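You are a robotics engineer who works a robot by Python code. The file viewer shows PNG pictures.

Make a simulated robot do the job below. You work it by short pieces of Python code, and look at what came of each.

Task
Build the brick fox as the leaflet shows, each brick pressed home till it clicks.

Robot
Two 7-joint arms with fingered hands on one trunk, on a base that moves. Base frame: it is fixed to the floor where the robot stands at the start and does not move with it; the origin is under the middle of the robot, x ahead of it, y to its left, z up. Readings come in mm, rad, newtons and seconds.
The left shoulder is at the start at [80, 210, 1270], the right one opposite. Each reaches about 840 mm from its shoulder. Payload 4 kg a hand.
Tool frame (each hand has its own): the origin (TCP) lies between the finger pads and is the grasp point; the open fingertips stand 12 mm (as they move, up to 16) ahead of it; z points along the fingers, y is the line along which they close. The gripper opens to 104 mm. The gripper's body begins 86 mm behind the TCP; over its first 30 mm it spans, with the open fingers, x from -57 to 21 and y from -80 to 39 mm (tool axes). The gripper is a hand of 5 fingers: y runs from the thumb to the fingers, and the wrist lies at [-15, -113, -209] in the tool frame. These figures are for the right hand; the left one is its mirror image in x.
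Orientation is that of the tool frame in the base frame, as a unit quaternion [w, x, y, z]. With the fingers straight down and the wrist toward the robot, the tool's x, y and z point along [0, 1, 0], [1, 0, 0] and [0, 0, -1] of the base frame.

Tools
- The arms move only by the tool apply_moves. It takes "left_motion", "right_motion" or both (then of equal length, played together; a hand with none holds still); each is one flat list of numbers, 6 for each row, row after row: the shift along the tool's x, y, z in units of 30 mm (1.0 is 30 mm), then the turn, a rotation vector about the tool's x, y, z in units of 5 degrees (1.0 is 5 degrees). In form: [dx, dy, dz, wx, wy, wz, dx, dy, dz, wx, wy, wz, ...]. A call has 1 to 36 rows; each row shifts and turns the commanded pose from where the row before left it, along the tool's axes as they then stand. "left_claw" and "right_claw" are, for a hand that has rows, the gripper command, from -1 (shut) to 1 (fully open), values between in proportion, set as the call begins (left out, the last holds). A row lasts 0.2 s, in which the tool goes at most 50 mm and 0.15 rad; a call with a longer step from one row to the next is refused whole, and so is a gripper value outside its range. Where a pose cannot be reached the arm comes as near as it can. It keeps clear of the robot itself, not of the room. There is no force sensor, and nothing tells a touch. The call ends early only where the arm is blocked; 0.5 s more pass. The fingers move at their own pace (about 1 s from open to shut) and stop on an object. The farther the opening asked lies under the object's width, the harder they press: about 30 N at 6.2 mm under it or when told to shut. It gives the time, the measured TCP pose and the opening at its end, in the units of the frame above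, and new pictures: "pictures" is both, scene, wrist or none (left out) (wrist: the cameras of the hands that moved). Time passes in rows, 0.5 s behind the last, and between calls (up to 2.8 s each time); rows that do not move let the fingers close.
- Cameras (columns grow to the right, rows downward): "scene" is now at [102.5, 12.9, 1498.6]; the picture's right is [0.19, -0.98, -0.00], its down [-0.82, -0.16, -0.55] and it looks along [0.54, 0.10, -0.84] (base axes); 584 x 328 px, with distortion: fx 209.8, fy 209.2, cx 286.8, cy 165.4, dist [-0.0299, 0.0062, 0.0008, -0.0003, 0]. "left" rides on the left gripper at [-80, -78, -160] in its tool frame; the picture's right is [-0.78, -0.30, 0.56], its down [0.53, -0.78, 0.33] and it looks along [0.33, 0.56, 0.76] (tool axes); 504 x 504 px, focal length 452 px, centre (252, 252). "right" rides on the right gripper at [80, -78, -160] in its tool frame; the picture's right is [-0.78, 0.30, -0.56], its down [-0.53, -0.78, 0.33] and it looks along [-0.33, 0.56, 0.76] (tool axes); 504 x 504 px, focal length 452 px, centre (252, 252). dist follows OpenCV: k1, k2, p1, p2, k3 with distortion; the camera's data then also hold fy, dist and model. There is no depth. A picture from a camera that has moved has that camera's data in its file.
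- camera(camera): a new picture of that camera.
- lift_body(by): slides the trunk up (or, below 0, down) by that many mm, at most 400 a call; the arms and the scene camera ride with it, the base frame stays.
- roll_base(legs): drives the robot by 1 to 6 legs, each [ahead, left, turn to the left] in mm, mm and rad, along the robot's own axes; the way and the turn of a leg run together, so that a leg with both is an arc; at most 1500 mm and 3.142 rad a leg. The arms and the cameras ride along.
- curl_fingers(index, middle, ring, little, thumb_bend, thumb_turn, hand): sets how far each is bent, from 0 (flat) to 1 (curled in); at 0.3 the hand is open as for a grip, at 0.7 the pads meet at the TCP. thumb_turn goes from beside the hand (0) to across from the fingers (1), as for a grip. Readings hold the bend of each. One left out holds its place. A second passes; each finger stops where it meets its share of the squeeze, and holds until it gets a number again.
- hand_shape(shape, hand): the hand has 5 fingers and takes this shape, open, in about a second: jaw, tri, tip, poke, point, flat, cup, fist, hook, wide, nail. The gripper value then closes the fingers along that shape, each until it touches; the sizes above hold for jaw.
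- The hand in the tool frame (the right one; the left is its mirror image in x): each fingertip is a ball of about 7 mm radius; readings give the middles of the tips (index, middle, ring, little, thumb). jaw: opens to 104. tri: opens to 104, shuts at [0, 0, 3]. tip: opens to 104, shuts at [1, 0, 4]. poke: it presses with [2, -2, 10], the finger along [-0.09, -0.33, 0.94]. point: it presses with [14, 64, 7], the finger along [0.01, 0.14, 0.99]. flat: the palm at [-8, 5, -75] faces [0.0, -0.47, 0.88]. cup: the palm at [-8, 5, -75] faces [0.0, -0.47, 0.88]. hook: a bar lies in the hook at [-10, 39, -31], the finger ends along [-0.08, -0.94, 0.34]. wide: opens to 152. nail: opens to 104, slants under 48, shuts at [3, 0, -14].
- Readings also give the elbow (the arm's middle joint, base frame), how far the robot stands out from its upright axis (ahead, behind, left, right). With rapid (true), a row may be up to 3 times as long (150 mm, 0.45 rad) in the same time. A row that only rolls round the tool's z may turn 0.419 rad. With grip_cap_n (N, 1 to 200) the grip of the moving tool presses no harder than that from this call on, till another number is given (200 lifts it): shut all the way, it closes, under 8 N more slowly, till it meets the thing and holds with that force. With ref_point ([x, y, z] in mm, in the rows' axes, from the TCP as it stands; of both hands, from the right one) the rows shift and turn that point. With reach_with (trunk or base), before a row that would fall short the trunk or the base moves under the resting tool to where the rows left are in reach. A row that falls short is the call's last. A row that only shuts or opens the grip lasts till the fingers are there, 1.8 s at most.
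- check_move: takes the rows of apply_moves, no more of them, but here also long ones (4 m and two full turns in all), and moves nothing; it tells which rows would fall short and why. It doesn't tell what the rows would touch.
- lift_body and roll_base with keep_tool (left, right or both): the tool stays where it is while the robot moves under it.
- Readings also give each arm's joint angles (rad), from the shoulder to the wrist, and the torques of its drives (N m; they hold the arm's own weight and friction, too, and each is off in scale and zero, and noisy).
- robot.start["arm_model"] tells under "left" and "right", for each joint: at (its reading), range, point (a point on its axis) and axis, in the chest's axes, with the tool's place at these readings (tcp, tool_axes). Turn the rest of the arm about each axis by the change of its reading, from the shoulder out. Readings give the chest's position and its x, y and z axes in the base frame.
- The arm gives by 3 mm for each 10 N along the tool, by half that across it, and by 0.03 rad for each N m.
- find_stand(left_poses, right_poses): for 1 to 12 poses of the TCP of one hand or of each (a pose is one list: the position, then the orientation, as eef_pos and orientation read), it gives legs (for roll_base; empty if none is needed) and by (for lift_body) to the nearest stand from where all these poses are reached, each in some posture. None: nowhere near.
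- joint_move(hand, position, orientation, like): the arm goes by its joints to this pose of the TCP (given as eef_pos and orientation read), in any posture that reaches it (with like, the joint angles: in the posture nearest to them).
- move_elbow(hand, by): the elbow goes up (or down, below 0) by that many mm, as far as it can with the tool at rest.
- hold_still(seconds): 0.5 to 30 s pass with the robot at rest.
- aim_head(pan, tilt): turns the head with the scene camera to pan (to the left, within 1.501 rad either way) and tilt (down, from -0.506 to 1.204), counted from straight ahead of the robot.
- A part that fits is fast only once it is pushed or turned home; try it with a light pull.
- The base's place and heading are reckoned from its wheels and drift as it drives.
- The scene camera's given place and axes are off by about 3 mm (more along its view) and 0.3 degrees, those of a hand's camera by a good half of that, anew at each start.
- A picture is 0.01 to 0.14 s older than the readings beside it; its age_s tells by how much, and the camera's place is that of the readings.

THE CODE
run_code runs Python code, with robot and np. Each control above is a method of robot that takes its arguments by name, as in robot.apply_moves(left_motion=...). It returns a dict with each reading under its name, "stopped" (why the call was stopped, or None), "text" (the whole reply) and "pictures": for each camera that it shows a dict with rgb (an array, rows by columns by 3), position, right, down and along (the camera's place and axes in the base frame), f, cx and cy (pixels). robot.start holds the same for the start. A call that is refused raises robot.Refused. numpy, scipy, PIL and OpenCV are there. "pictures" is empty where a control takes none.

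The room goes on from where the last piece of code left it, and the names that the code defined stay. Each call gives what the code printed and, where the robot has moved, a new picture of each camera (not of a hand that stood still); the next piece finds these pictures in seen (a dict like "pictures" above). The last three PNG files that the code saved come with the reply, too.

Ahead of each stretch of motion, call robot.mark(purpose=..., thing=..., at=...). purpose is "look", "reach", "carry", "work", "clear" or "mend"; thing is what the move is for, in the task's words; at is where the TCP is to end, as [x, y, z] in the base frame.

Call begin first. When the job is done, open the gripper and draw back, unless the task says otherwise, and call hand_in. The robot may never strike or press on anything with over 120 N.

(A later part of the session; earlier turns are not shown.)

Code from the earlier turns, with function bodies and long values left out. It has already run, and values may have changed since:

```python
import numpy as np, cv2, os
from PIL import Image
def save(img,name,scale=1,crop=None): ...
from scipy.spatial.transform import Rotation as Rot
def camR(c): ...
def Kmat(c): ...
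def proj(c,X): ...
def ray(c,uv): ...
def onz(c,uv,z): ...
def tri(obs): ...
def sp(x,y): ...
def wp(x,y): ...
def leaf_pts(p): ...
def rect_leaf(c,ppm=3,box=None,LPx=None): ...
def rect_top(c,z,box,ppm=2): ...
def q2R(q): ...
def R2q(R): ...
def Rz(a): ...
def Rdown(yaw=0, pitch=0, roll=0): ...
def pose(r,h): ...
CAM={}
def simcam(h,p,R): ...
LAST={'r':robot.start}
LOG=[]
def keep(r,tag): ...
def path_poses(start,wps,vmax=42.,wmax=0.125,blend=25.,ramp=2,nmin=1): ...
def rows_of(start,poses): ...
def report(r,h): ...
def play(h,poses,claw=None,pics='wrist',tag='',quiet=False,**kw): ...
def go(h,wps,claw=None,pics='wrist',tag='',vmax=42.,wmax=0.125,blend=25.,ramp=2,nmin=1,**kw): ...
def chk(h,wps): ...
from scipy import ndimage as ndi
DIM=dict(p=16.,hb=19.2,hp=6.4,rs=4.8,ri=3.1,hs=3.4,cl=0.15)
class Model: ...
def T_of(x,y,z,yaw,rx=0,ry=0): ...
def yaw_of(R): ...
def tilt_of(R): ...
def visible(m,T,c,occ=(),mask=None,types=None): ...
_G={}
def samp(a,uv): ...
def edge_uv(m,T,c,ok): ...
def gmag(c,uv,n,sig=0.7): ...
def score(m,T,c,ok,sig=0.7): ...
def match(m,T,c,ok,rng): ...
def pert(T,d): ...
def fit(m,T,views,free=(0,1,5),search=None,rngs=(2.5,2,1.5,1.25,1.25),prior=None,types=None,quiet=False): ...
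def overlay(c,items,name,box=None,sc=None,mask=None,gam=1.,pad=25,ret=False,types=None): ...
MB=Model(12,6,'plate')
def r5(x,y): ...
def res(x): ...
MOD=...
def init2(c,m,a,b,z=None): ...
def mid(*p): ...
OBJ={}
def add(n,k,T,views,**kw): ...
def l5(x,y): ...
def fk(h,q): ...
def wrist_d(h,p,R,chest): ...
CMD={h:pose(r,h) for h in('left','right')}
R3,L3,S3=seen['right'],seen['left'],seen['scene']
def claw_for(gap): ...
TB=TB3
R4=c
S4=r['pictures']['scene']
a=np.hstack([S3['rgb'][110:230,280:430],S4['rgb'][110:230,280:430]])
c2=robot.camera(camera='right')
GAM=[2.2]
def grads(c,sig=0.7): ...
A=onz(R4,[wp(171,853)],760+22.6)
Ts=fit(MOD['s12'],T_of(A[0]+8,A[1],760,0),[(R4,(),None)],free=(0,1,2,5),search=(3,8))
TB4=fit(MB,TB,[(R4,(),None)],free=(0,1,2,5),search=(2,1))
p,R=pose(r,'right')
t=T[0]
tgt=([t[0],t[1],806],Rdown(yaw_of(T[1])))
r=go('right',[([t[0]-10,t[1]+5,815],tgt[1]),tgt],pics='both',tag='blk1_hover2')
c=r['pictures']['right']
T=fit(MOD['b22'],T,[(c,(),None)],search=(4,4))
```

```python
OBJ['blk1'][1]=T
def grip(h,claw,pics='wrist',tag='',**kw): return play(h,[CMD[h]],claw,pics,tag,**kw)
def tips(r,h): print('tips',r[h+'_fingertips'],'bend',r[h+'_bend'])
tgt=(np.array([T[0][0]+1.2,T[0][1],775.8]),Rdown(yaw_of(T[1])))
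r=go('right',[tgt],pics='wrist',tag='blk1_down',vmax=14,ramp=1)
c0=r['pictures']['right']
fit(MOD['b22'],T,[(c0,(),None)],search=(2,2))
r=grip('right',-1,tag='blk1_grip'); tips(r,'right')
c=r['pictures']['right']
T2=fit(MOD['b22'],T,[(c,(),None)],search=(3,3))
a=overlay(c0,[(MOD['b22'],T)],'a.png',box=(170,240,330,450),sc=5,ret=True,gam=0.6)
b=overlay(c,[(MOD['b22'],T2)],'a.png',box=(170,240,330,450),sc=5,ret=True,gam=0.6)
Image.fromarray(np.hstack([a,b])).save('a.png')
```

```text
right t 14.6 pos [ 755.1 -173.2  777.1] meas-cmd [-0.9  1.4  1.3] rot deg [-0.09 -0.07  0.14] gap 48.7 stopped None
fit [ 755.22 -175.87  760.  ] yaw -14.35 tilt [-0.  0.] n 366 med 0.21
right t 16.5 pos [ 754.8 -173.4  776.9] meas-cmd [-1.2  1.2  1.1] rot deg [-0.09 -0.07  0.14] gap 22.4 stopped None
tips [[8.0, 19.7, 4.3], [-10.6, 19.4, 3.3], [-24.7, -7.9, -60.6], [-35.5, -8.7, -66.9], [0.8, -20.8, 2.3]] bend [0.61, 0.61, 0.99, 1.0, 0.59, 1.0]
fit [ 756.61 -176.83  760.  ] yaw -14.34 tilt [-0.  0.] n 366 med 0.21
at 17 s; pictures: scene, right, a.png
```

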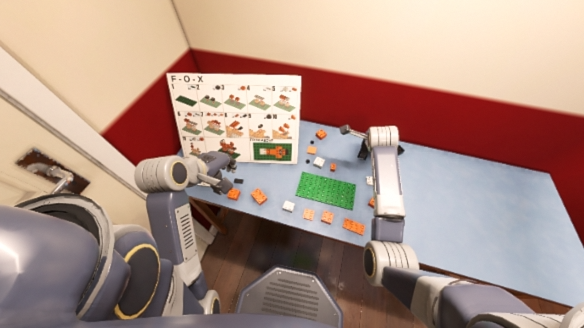

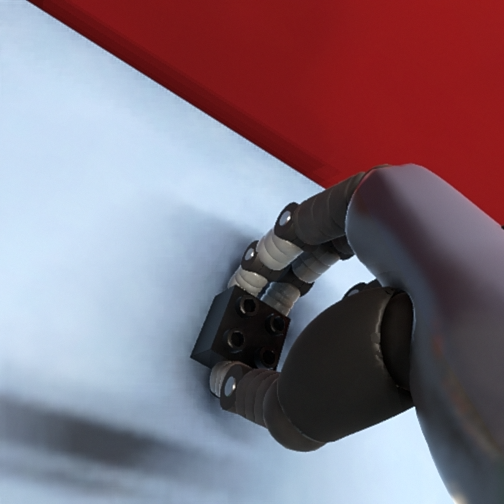

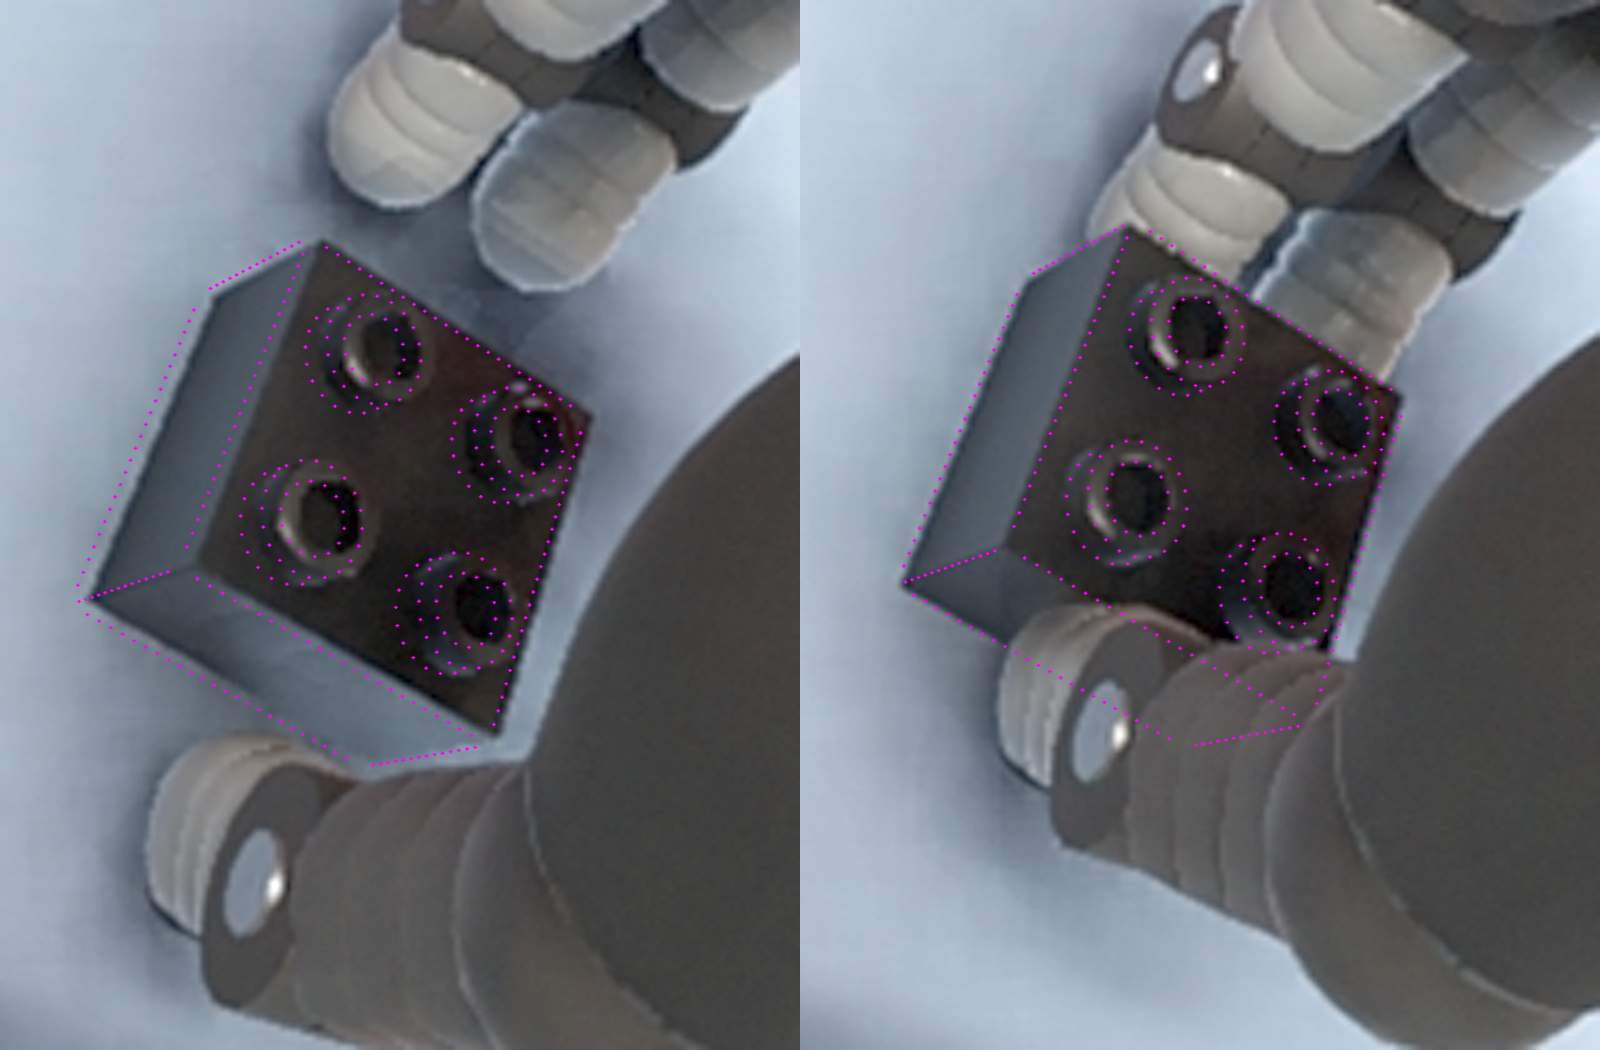

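```python
def mul(A,B): return (A[0]+A[1]@B[0],A[1]@B[1])
def inv(A): return (-A[1].T@A[0],A[1].T)
def toolT(c,h):
    "tool pose that goes with this picture's camera data"
    t,Rc=CAM[h]; R=camR(c).T@Rc; return (c['position']-R@t,R)
for e in LOG:
    if e['cam'] in('left','right') and e['cam']+'_eef_pos' in e['r']:
        p,R=pose(e['r'],e['cam']); c_=e['c']; print(e['tag'],e['cam'],np.round(R.T@(c_['position']-p),2),np.round(np.degrees(Rot.from_matrix((camR(c_)@R)@CAM[e['cam']][1].T).as_rotvec()),2))
hb,hp=19.2,6.4
def cell(c0,nc,r0,nr,z,yaw=0): return (np.array([(c0+nc/2-6)*16,(r0+nr/2-3)*16,MB.h+z]),Rz(yaw))
PLAN=dict(blkF=('b22',cell(7,2,2,2,0)),blkR=('b22',cell(3,2,2,2,0)),legF=('b22',cell(7,2,2,2,hb)),legR=('b22',cell(3,2,2,2,hb)),
 belly=('p26',cell(3,6,2,2,2*hb)),chest=('b22',cell(7,2,2,2,2*hb+hp)),body=('b24',cell(3,4,2,2,2*hb+hp)),
 rump=('b23',cell(2,3,2,2,3*hb+hp)),back=('p26',cell(5,6,2,2,3*hb+hp)),
 head=('b22',cell(7,2,2,2,3*hb+2*hp)),snout=('p22',cell(9,2,2,2,3*hb+2*hp)),tile=('t22',cell(5,2,2,2,3*hb+2*hp)),
 brow=('p24',cell(7,2,1,4,4*hb+2*hp,90)),nose=('t12',cell(10,1,2,2,3*hb+3*hp,90)),
 eyeN=('rnd',cell(8,1,2,1,4*hb+3*hp)),eyeF=('rnd',cell(8,1,3,1,4*hb+3*hp)),
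 earN=('s12',cell(7,2,1,1,4*hb+3*hp)),earF=('s12',cell(7,2,4,1,4*hb+3*hp)),
 tail=('b22',cell(2,2,2,2,4*hb+hp)),tip=('s22',cell(2,2,2,2,5*hb+hp,180)))
BUILT=[]
TBw=T_of(584,-53,760,-95.15)
def near_sym(T,Rref,n):
    "turn T about its own z by multiples of 360/n to lie nearest Rref"
    return min(((T[0],T[1]@Rz(360/n*k)) for k in range(n)),key=lambda X:Rot.from_matrix(X[1]@Rref.T).magnitude())
T2=near_sym(T2,TBw[1],4)
HELD={'right':mul(inv(toolT(c,'right')),T2)}; print(HELD)
def tool_for(h,slot,up,TBx=None):
    G=mul(TBx or TBw,PLAN[slot][1]); return mul((G[0]+[0,0,up],G[1]),inv(HELD[h]))
tg=tool_for('right','blkF',9); print(tg[0],yaw_of(tg[1])-90)
p0=CMD['right'][0]
robot.mark(purpose='carry',thing='black 2x2 brick',at=tool_for('right','blkF',0)[0].tolist())
r=go('right',[(p0+[0,0,45],CMD['right'][1]),(tg[0]+[8,-4,32],tg[1]),tg],pics='both',tag='blkF_hover',vmax=36,blend=18); tips(r,'right')
c=r['pictures']['right']; save(c['rgb'],'a.png',2.5)
```

```text
start right [  79.99  -78.81 -160.  ] [0. 0. 0.]
start left [ -80.4   -77.85 -158.98] [0. 0. 0.]
leaf2 left [ -80.03  -78.66 -159.88] [-0.07 -0.05 -0.06]
stand right [  81.75  -77.38 -159.48] [ 0.   -0.   -0.23]
stand left [ -81.38  -77.56 -159.38] [ 0.09  0.02 -0.14]
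blk1_hover right [  81.09  -77.63 -158.92] [-0.08 -0.14 -0.01]
blk1_hover2 right [  79.53  -77.12 -159.84] [ 0.04  0.2  -0.08]
blk1_down right [  80.18  -77.42 -159.52] [ 0.05  0.03 -0.02]
blk1_grip right [  80.18  -77.42 -159.52] [ 0.05  0.03 -0.07]
{'right': (array([-3.09508407,  1.36682303, 16.31956161]), array([[-9.99997044e-01, -2.39566395e-03, -4.15383876e-04],
       [-2.39610284e-03,  9.99996568e-01,  1.05931476e-03],
       [ 4.12844689e-04,  1.06030693e-03, -9.99999353e-01]]))}
[580.01978495 -81.65988151 791.7168175 ] -5.012738423297037
right t 19.0 pos [575.7 -80.3 791.4] meas-cmd [-4.3  1.4 -0.3] rot deg [ 0.02 -0.1  -0.09] gap 22.6 stopped None
tips [[8.0, 19.7, 4.3], [-8.9, 20.0, 4.0], [-25.2, -4.8, -65.7], [-36.5, -6.8, -70.5], [0.8, -20.8, 2.3]] bend [0.61, 0.61, 1.0, 1.0, 0.59, 1.0]
at 19 s; pictures: scene, right, a.png
```

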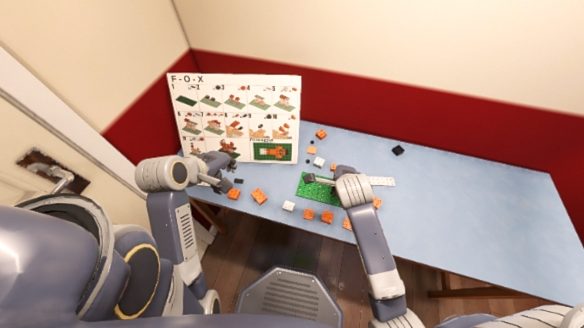

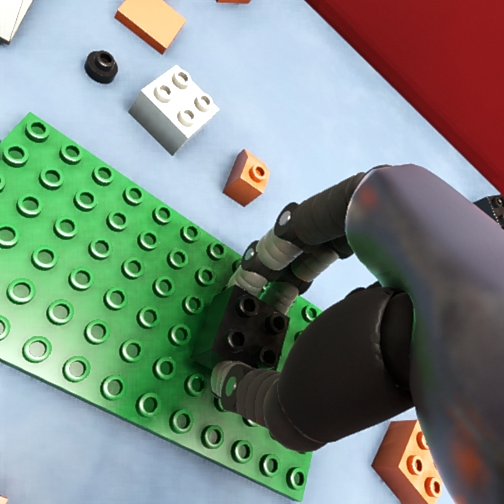

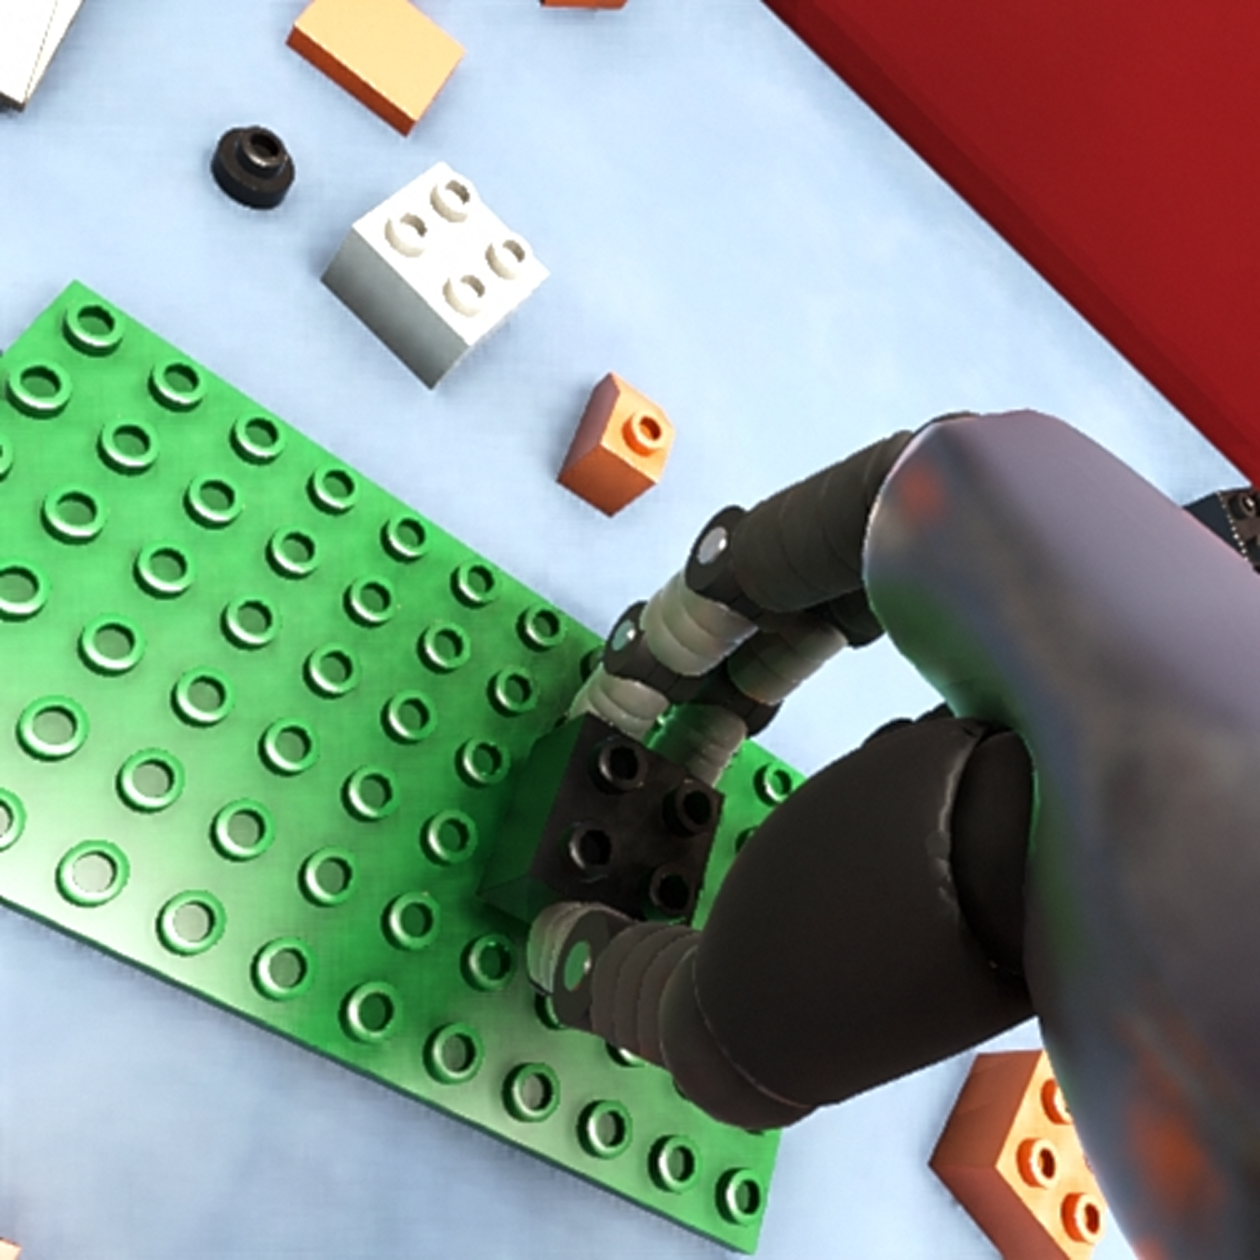

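```python
R5=c
def hand_mask(h,r,front=False,dil=5):
    """rough mask of the hand in its own camera; front: only what can hide a held piece"""
    t,Rc=CAM['right']; tp=np.array(r[h+'_fingertips'],float)
    if h=='left': tp[:,0]*=-1
    Y=(tp-t)@Rc.T; uv=Y[:,:2]/Y[:,2:]*451.7+252+[2,-3]
    mk=np.zeros((504,504),np.uint8)
    cv2.fillPoly(mk,[np.array([(346,215),(352,190),(368,167),(412,163),(504,222),(504,504),(438,504),(412,410),(345,440),(320,460),(290,456),(270,440),(276,375),(290,342),(310,320),(343,296),(350,278),(373,277),(350,245)])],1)
    th=uv[4]; pt=lambda a:(int(round(a[0])),int(round(a[1])))
    cv2.circle(mk,pt(th),19,1,-1); cv2.line(mk,pt(th+[6,9]),pt((285,412+(th[1]-385)*0.3)),1,46)
    if not front:
        for i in(0,1):
            if tp[i,2]>-25:
                cv2.circle(mk,pt(uv[i]),17,1,-1)
                k=np.array([(292,222),(325,248)][i])+(uv[0]-[245,287])*0.7
                cv2.line(mk,pt(uv[i]),pt(uv[i]+[10,-28] if i==0 else uv[i]+[18,-22]),1,32);cv2.line(mk,pt(uv[i]+[10,-28] if i==0 else uv[i]+[18,-22]),pt(k),1,36); cv2.line(mk,pt(k),(360,200+20*i),1,48)
    mk=cv2.dilate(mk,np.ones((dil,dil),np.uint8))
    return np.ascontiguousarray(mk[:,::-1]) if h=='left' else mk
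mk=hand_mask('right',r)
a=c['rgb'].copy(); a[mk>0]=a[mk>0]//2+[100,0,0]; save(a,'m.png',1.5)
Th=mul(toolT(c,'right'),HELD['right']); occ=[(MOD['b22'],Th)]
TB5=fit(MB,TBw,[(c,occ,mk)],free=(0,1,2,5),search=(4,1))
TB6=fit(MB,TB5,[(c,occ,mk)],free=range(6))
for hs in(2.8,3.2,3.6,4.0,4.4,4.8):
    DIM['hs']=hs; MB.build(); T=fit(MB,TB6,[(c,occ,mk)],free=range(6),quiet=True,rngs=(2,1.5,1.25))
    ok=visible(MB,T,c,occ,mk); print(hs,np.round(T[0],2),tilt_of(T[1]),round(score(MB,T,c,ok),3),[round(score(MB,T,c,ok&(MB.typ==k)),2) for k in range(5)])
DIM['hs']=3.6; MB.build()
overlay(c,[(MB,TB6)],'a.png',box=(0,100,230,440),sc=5,mask=mk)
Tw=fit(MOD['b22'],OBJ['wb'][1],[(c,(),None)],free=(0,1,2,5),search=(4,2))
overlay(c,[(MOD['b22'],Tw)],'b.png',box=(70,0,280,215),sc=6)
```

```text
fit [583.62 -52.7  760.49] yaw -95.20 tilt [-0.  0.] n 2251 med 0.20
fit [583.56 -52.66 760.56] yaw -95.19 tilt [0.14 0.24] n 2254 med 0.20
2.8 [583.4  -52.62 761.09] [0.18 0.68] 4.976 [np.float64(6.03), np.float64(5.49), np.float64(3.95), np.float64(5.86), np.float64(4.57)]
3.2 [583.52 -52.65 760.72] [0.15 0.36] 5.196 [np.float64(6.13), np.float64(5.49), np.float64(4.22), np.float64(6.08), np.float64(4.9)]
3.6 [583.6  -52.67 760.42] [0.11 0.15] 5.325 [np.float64(6.21), np.float64(5.48), np.float64(4.39), np.float64(6.19), np.float64(5.08)]
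4.0 [583.66 -52.68 760.17] [ 0.05 -0.  ] 5.385 [np.float64(6.25), np.float64(5.48), np.float64(4.5), np.float64(6.19), np.float64(5.15)]
4.4 [583.72 -52.7  759.93] [-0.02 -0.16] 5.355 [np.float64(6.24), np.float64(5.48), np.float64(4.51), np.float64(6.1), np.float64(5.12)]
4.8 [583.8  -52.73 759.64] [-0.1  -0.37] 5.231 [np.float64(6.17), np.float64(5.48), np.float64(4.39), np.float64(5.93), np.float64(4.99)]
fit [685.95 -16.27 760.62] yaw -17.14 tilt [-0.  0.] n 275 med 0.23
at 19 s; pictures: m.png, a.png, b.png
```

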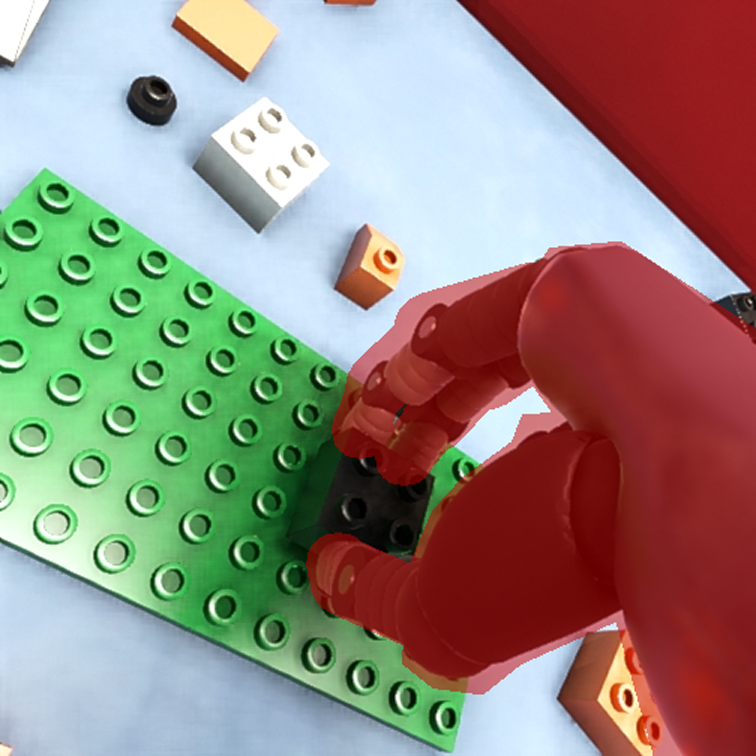

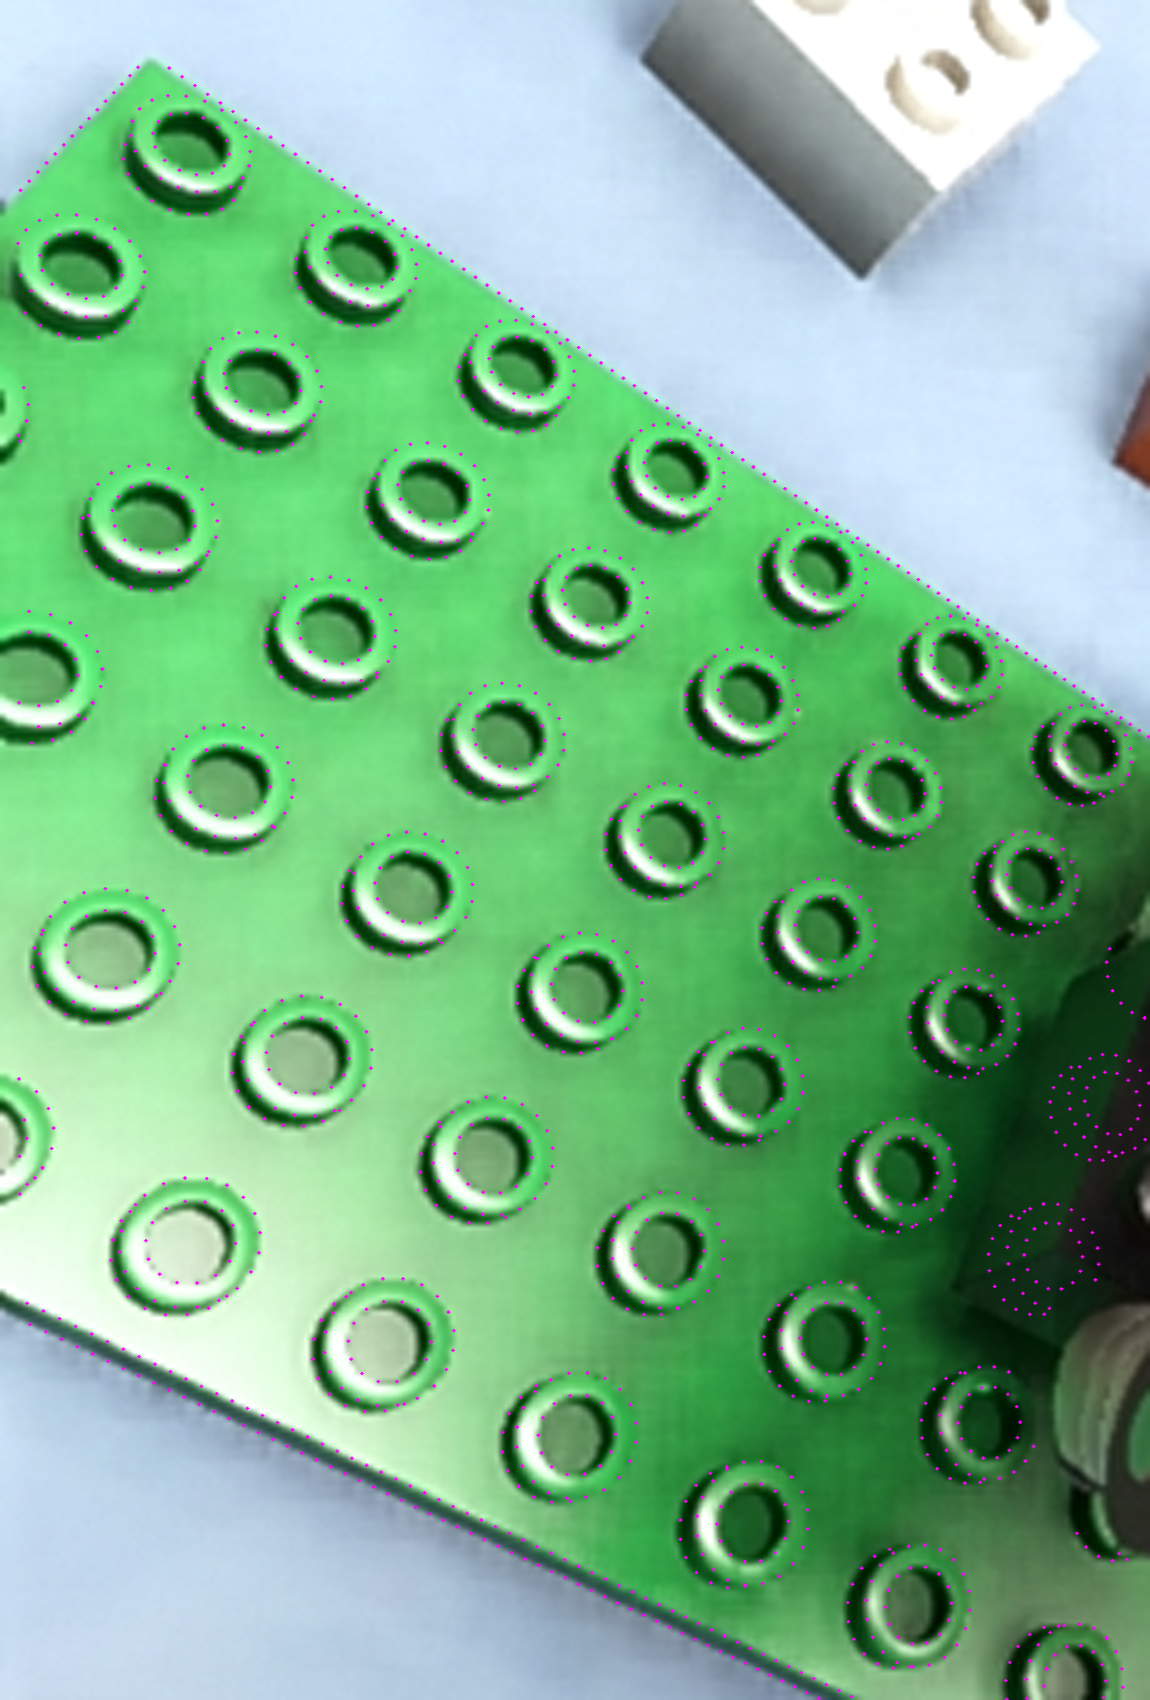

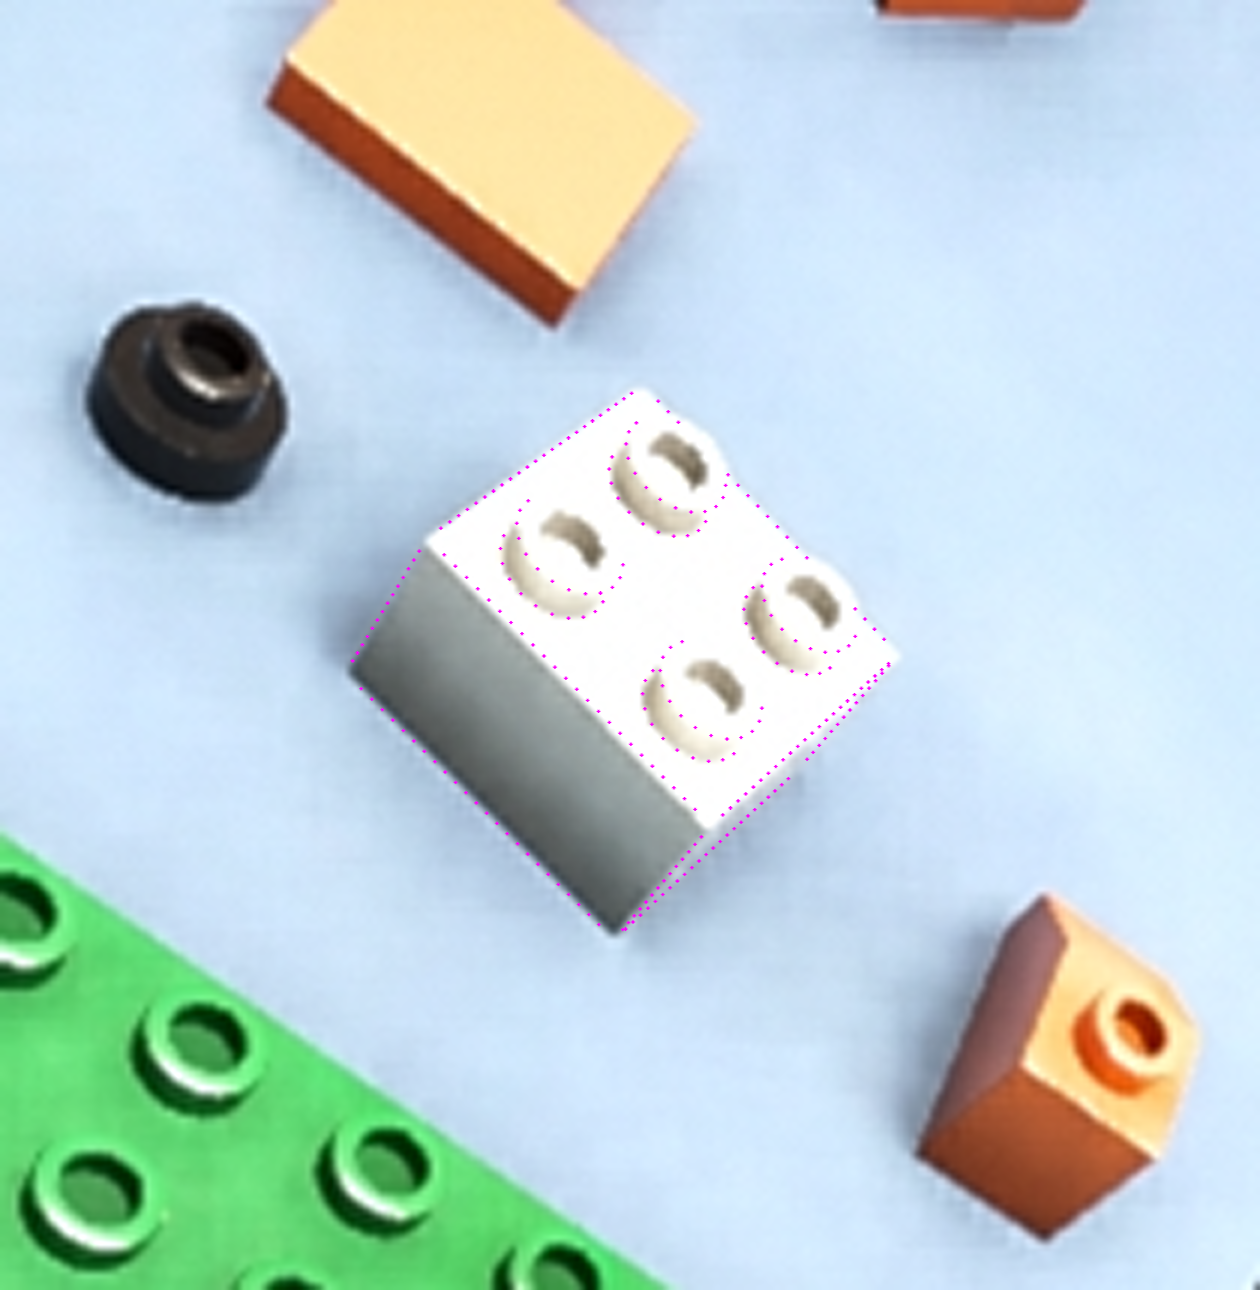

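```python
DIM['hs']=4.1
for m in list(MOD.values())+[MB]: m.build()
class Asm:
    def __init__(s,parts):
        s.parts=parts
        P_=[];Tn=[];Ty=[];ix=[]
        for i,(m,(t,R)) in enumerate(parts):
            X=m.pts@R.T+t; k=np.ones(len(X),bool)
            for j,(mo,(to,Ro)) in enumerate(parts):
                if j!=i:
                    Y=(X-to)@Ro; ins=((Y@mo.eq[:,:3].T+mo.eq[:,3])<0.05).all(1)
                    k&=~(ins&((m.typ>=2)&(m.typ<=4)))
            P_.append(X[k]);Tn.append((m.tan@R.T)[k]);Ty.append(m.typ[k]);ix.append(np.full(k.sum(),i))
        s.pts=np.concatenate(P_);s.tan=np.concatenate(Tn);s.typ=np.concatenate(Ty);s.ix=np.concatenate(ix)
        s.V=np.concatenate([m.V@R.T+t for m,(t,R) in parts])
    def blocks(s,X,C):
        hit=np.zeros(len(X),bool)
        for m,(t,R) in s.parts: hit|=m.blocks((X-t)@R,(C-t)@R)
        return hit
I_=(np.zeros(3),np.eye(3))
def asm(names=None): return Asm([(MB,I_)]+[(MOD[PLAN[n][0]],PLAN[n][1]) for n in (BUILT if names is None else names)])
def wrap(a,per=360): return (a+per/2)%per-per/2
ST={}
def measure(h,slot,r=None,prior=(3,3,0.25,1.0,1.0,3),search=(2.5,0.6),hsearch=(1.5,2),gam=0.7,update=True,name='a.png',box=None,types=None):
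    global TBw
    r=r or LAST['r']; c=r['pictures'][h]; m=MOD[PLAN[slot][0]]; Tt=toolT(c,h)
    Th0=mul(Tt,HELD[h]); mf=hand_mask(h,r,True); mk=hand_mask(h,r)
    print('held ',end=''); Th=fit(m,Th0,[(c,(),mf)],free=range(6),prior=prior,search=hsearch,types=types)
    A=asm(); print('base ',end=''); Tb=fit(A,ST.get('TB'+h,TBw),[(c,[(m,Th)],mk)],free=(0,1,2,5),search=search)
    G=mul(Tb,PLAN[slot][1]); d=Th[0]-G[0]; dy=wrap(yaw_of(Th[1])-yaw_of(G[1]))
    print('in hand moved',np.round(Th[0]-Th0[0],2),'| held-goal (base axes)',np.round(d,2),'yaw %.2f'%dy,'tilt',tilt_of(Th[1]))
    if update: HELD[h]=mul(inv(Tt),Th); ST['TB'+h]=Tb
    ST.update(d=d,dy=dy,Th=Th,G=G,Tb=Tb,Tt=Tt)
    uv=proj(c,Th[0]); 
    box=box or (int(max(0,uv[0]-110)),int(max(0,uv[1]-115)),int(min(504,uv[0]+110)),int(min(504,uv[1]+85)))
    a=overlay(c,[(A,Tb),(m,Th)],name,box=box,sc=6,gam=gam,ret=True,mask=mf)
    Image.fromarray(a).save(name)
    return d,dy
measure('right','blkF',r)
```

```text
held fit [580.12 -82.4  774.22] yaw -94.43 tilt [-0.6   0.29] n 455 med 0.11
base fit [583.67 -52.68 760.13] yaw -95.19 tilt [-0.  0.] n 2252 med 0.14
in hand moved [ 0.04  0.03 -0.01] | held-goal (base axes) [-0.65  2.15  7.69] yaw 0.77 tilt [-0.6   0.29]
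at 19 s; pictures: a.png
```

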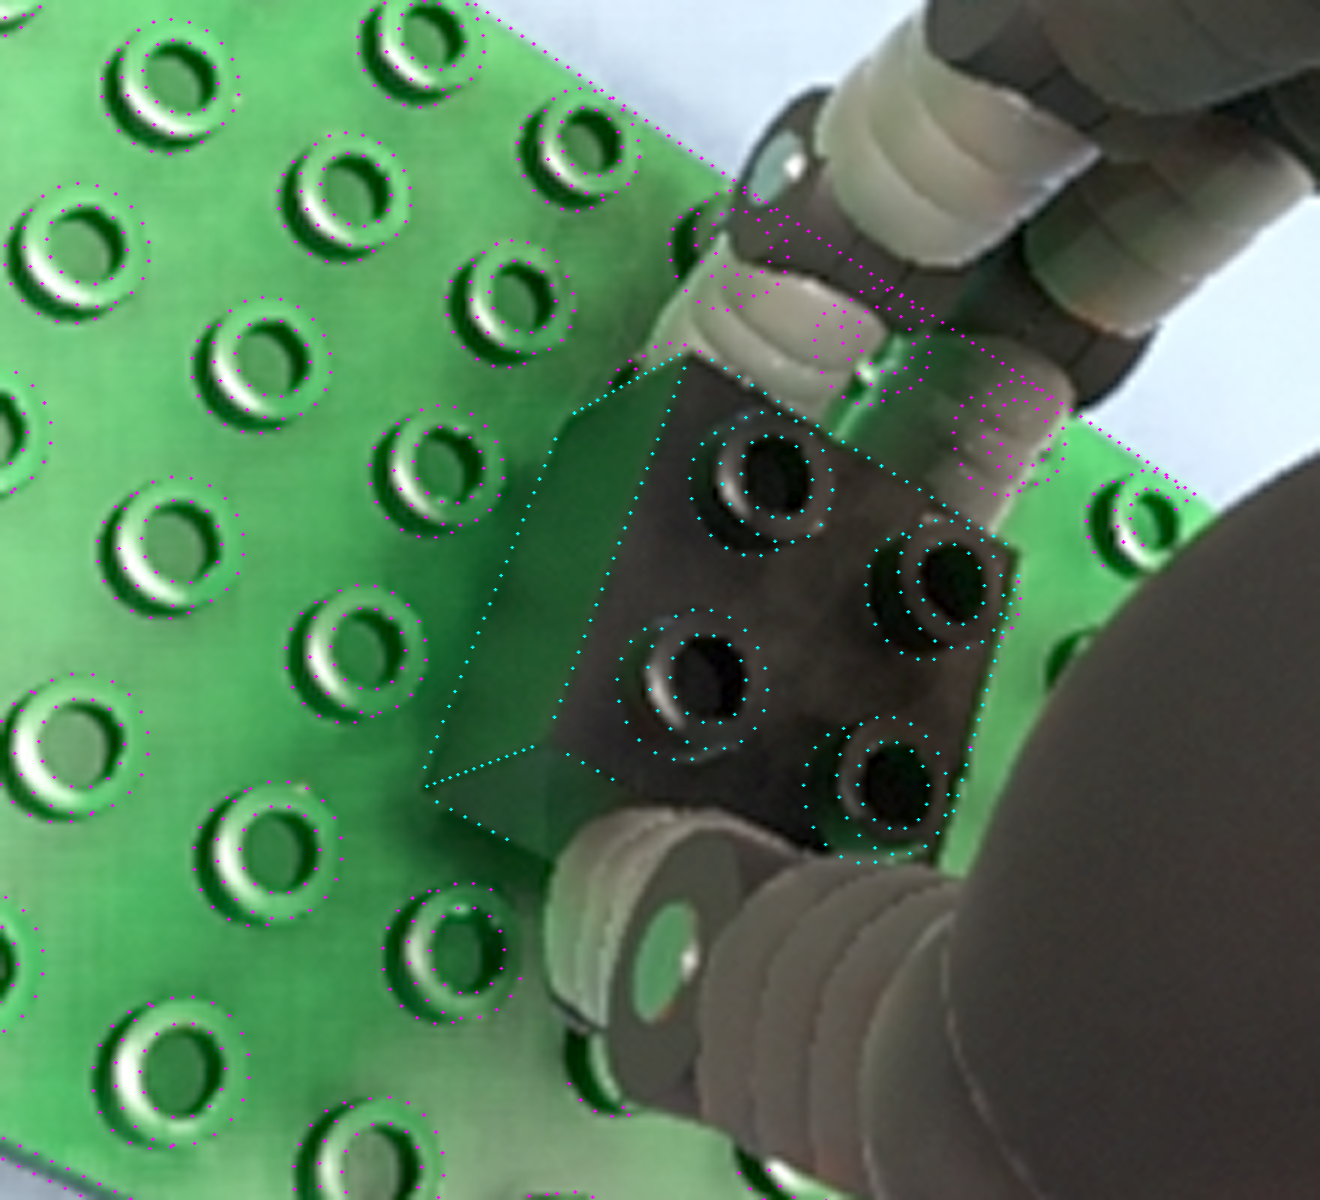

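```python
print('tool by camera data',ST['Tt'][0],'reading',r['right_eef_pos'],'cmd',CMD['right'][0])
def corrected(h,up,fix_tilt=0.):
    """commanded pose that brings the held piece to 'up' mm over its seat"""
    Th,G=ST['Th'],ST['G']; p,R=CMD[h]
    dR=Rz(-ST['dy'])
    if fix_tilt:
        tl=tilt_of(Th[1]); dR=dR@Rot.from_rotvec(np.radians([-tl[0]*fix_tilt,-tl[1]*fix_tilt,0])).as_matrix()
    Tt=ST['Tt']; newt=G[0]+[0,0,up]+dR@(Tt[0]-Th[0])
    return (p+newt-Tt[0],dR@R)
r=go('right',[corrected('right',4.6)],tag='blkF_near',nmin=2)
measure('right','blkF',r)
print('tool by camera data',ST['Tt'][0],'reading',r['right_eef_pos'],'cmd',CMD['right'][0])
```

```text
tool by camera data [578.95437969 -79.24248919 790.54454546] reading [575.7, -80.3, 791.4] cmd [580.01978495 -81.65988151 791.7168175 ]
right t 19.7 pos [579.5 -81.7 789.5] meas-cmd [-1.2  2.1  0.9] rot deg [0.03 0.06 0.19] gap 22.6 stopped None
held fit [581.31 -84.69 773.03] yaw -94.61 tilt [-0.87  0.46] n 455 med 0.05
base fit [583.8  -52.52 760.69] yaw -95.16 tilt [-0.  0.] n 2204 med 0.14
in hand moved [-0.06 -0.07 -0.01] | held-goal (base axes) [ 0.4  -0.29  5.94] yaw 0.55 tilt [-0.87  0.46]
tool by camera data [580.24165156 -81.42390058 789.36188811] reading [579.5, -81.7, 789.5] cmd [580.71553891 -83.79792531 788.62778004]
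at 20 s; pictures: scene, a.png
```

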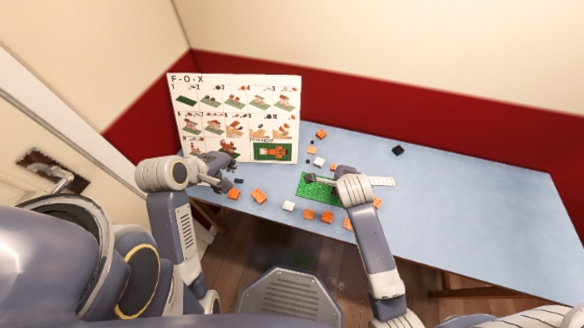

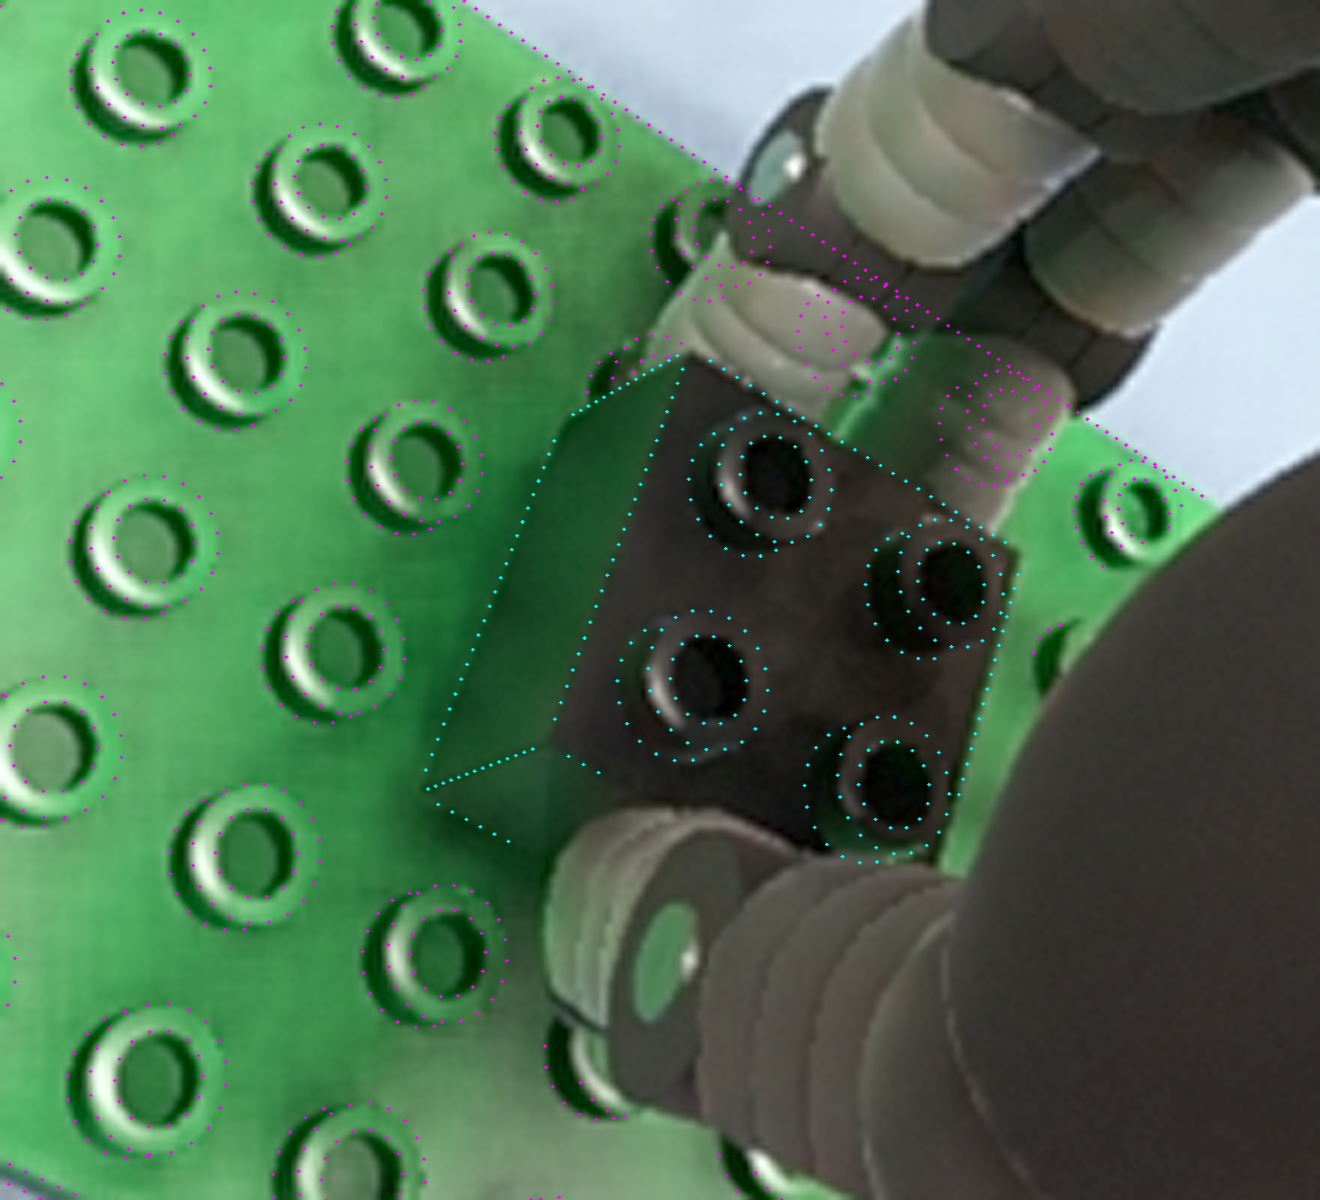

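```python
def press(h,depth,tag='',step=3.,hold=1,corr=True,pics='wrist'):
    tg=corrected(h,-depth) if corr else (CMD[h][0]-[0,0,depth],CMD[h][1])
    p0=CMD[h][0]; n=max(1,int(np.ceil((p0[2]-tg[0][2])/step)))
    poses=[(np.array([tg[0][0],tg[0][1],p0[2]+(tg[0][2]-p0[2])*(i+1)/n]),tg[1]) for i in range(n)]+[tg]*hold
    return play(h,poses,pics=pics,tag=tag)
robot.mark(purpose='work',thing='black 2x2 brick',at=corrected('right',0)[0].tolist())
print('torques',r['right_joint torques'])
r=press('right',5,'blkF_press'); tips(r,'right'); print('torques',r['right_joint torques'])
measure('right','blkF',r,prior=(3,3,1.5,2,2,3),update=False)
print('tool by camera data',ST['Tt'][0],'cmd',CMD['right'][0])
```

```text
torques [0.14, 5.52, 0.03, 5.88, -0.4, 0.74, -0.01]
right t 20.9 pos [580.  -82.3 784.2] meas-cmd [-0.4  1.2  6.5] rot deg [ 0.1  -0.19 -0.15] gap 22.6 stopped None
tips [[8.0, 19.7, 4.3], [-8.9, 20.0, 4.0], [-25.2, -4.8, -65.7], [-36.5, -6.8, -70.5], [-0.5, -21.3, 2.0]] bend [0.61, 0.61, 1.0, 1.0, 0.59, 1.0]
torques [0.08, 1.74, -0.23, 2.33, 0.38, -0.12, -0.12]
held fit [581.61 -85.75 769.25] yaw -95.17 tilt [-1.54  0.47] n 451 med 0.07
base fit [583.94 -53.19 761.11] yaw -94.99 tilt [-0.  0.] n 2171 med 0.15
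in hand moved [ 0.2  -0.69  0.35] | held-goal (base axes) [ 0.45 -0.69  1.73] yaw -0.18 tilt [-1.54  0.47]
tool by camera data [580.26801847 -81.79756646 785.2323888 ] cmd [580.35094592 -83.49376626 777.69197626]
at 21 s; pictures: scene, right, a.png
```

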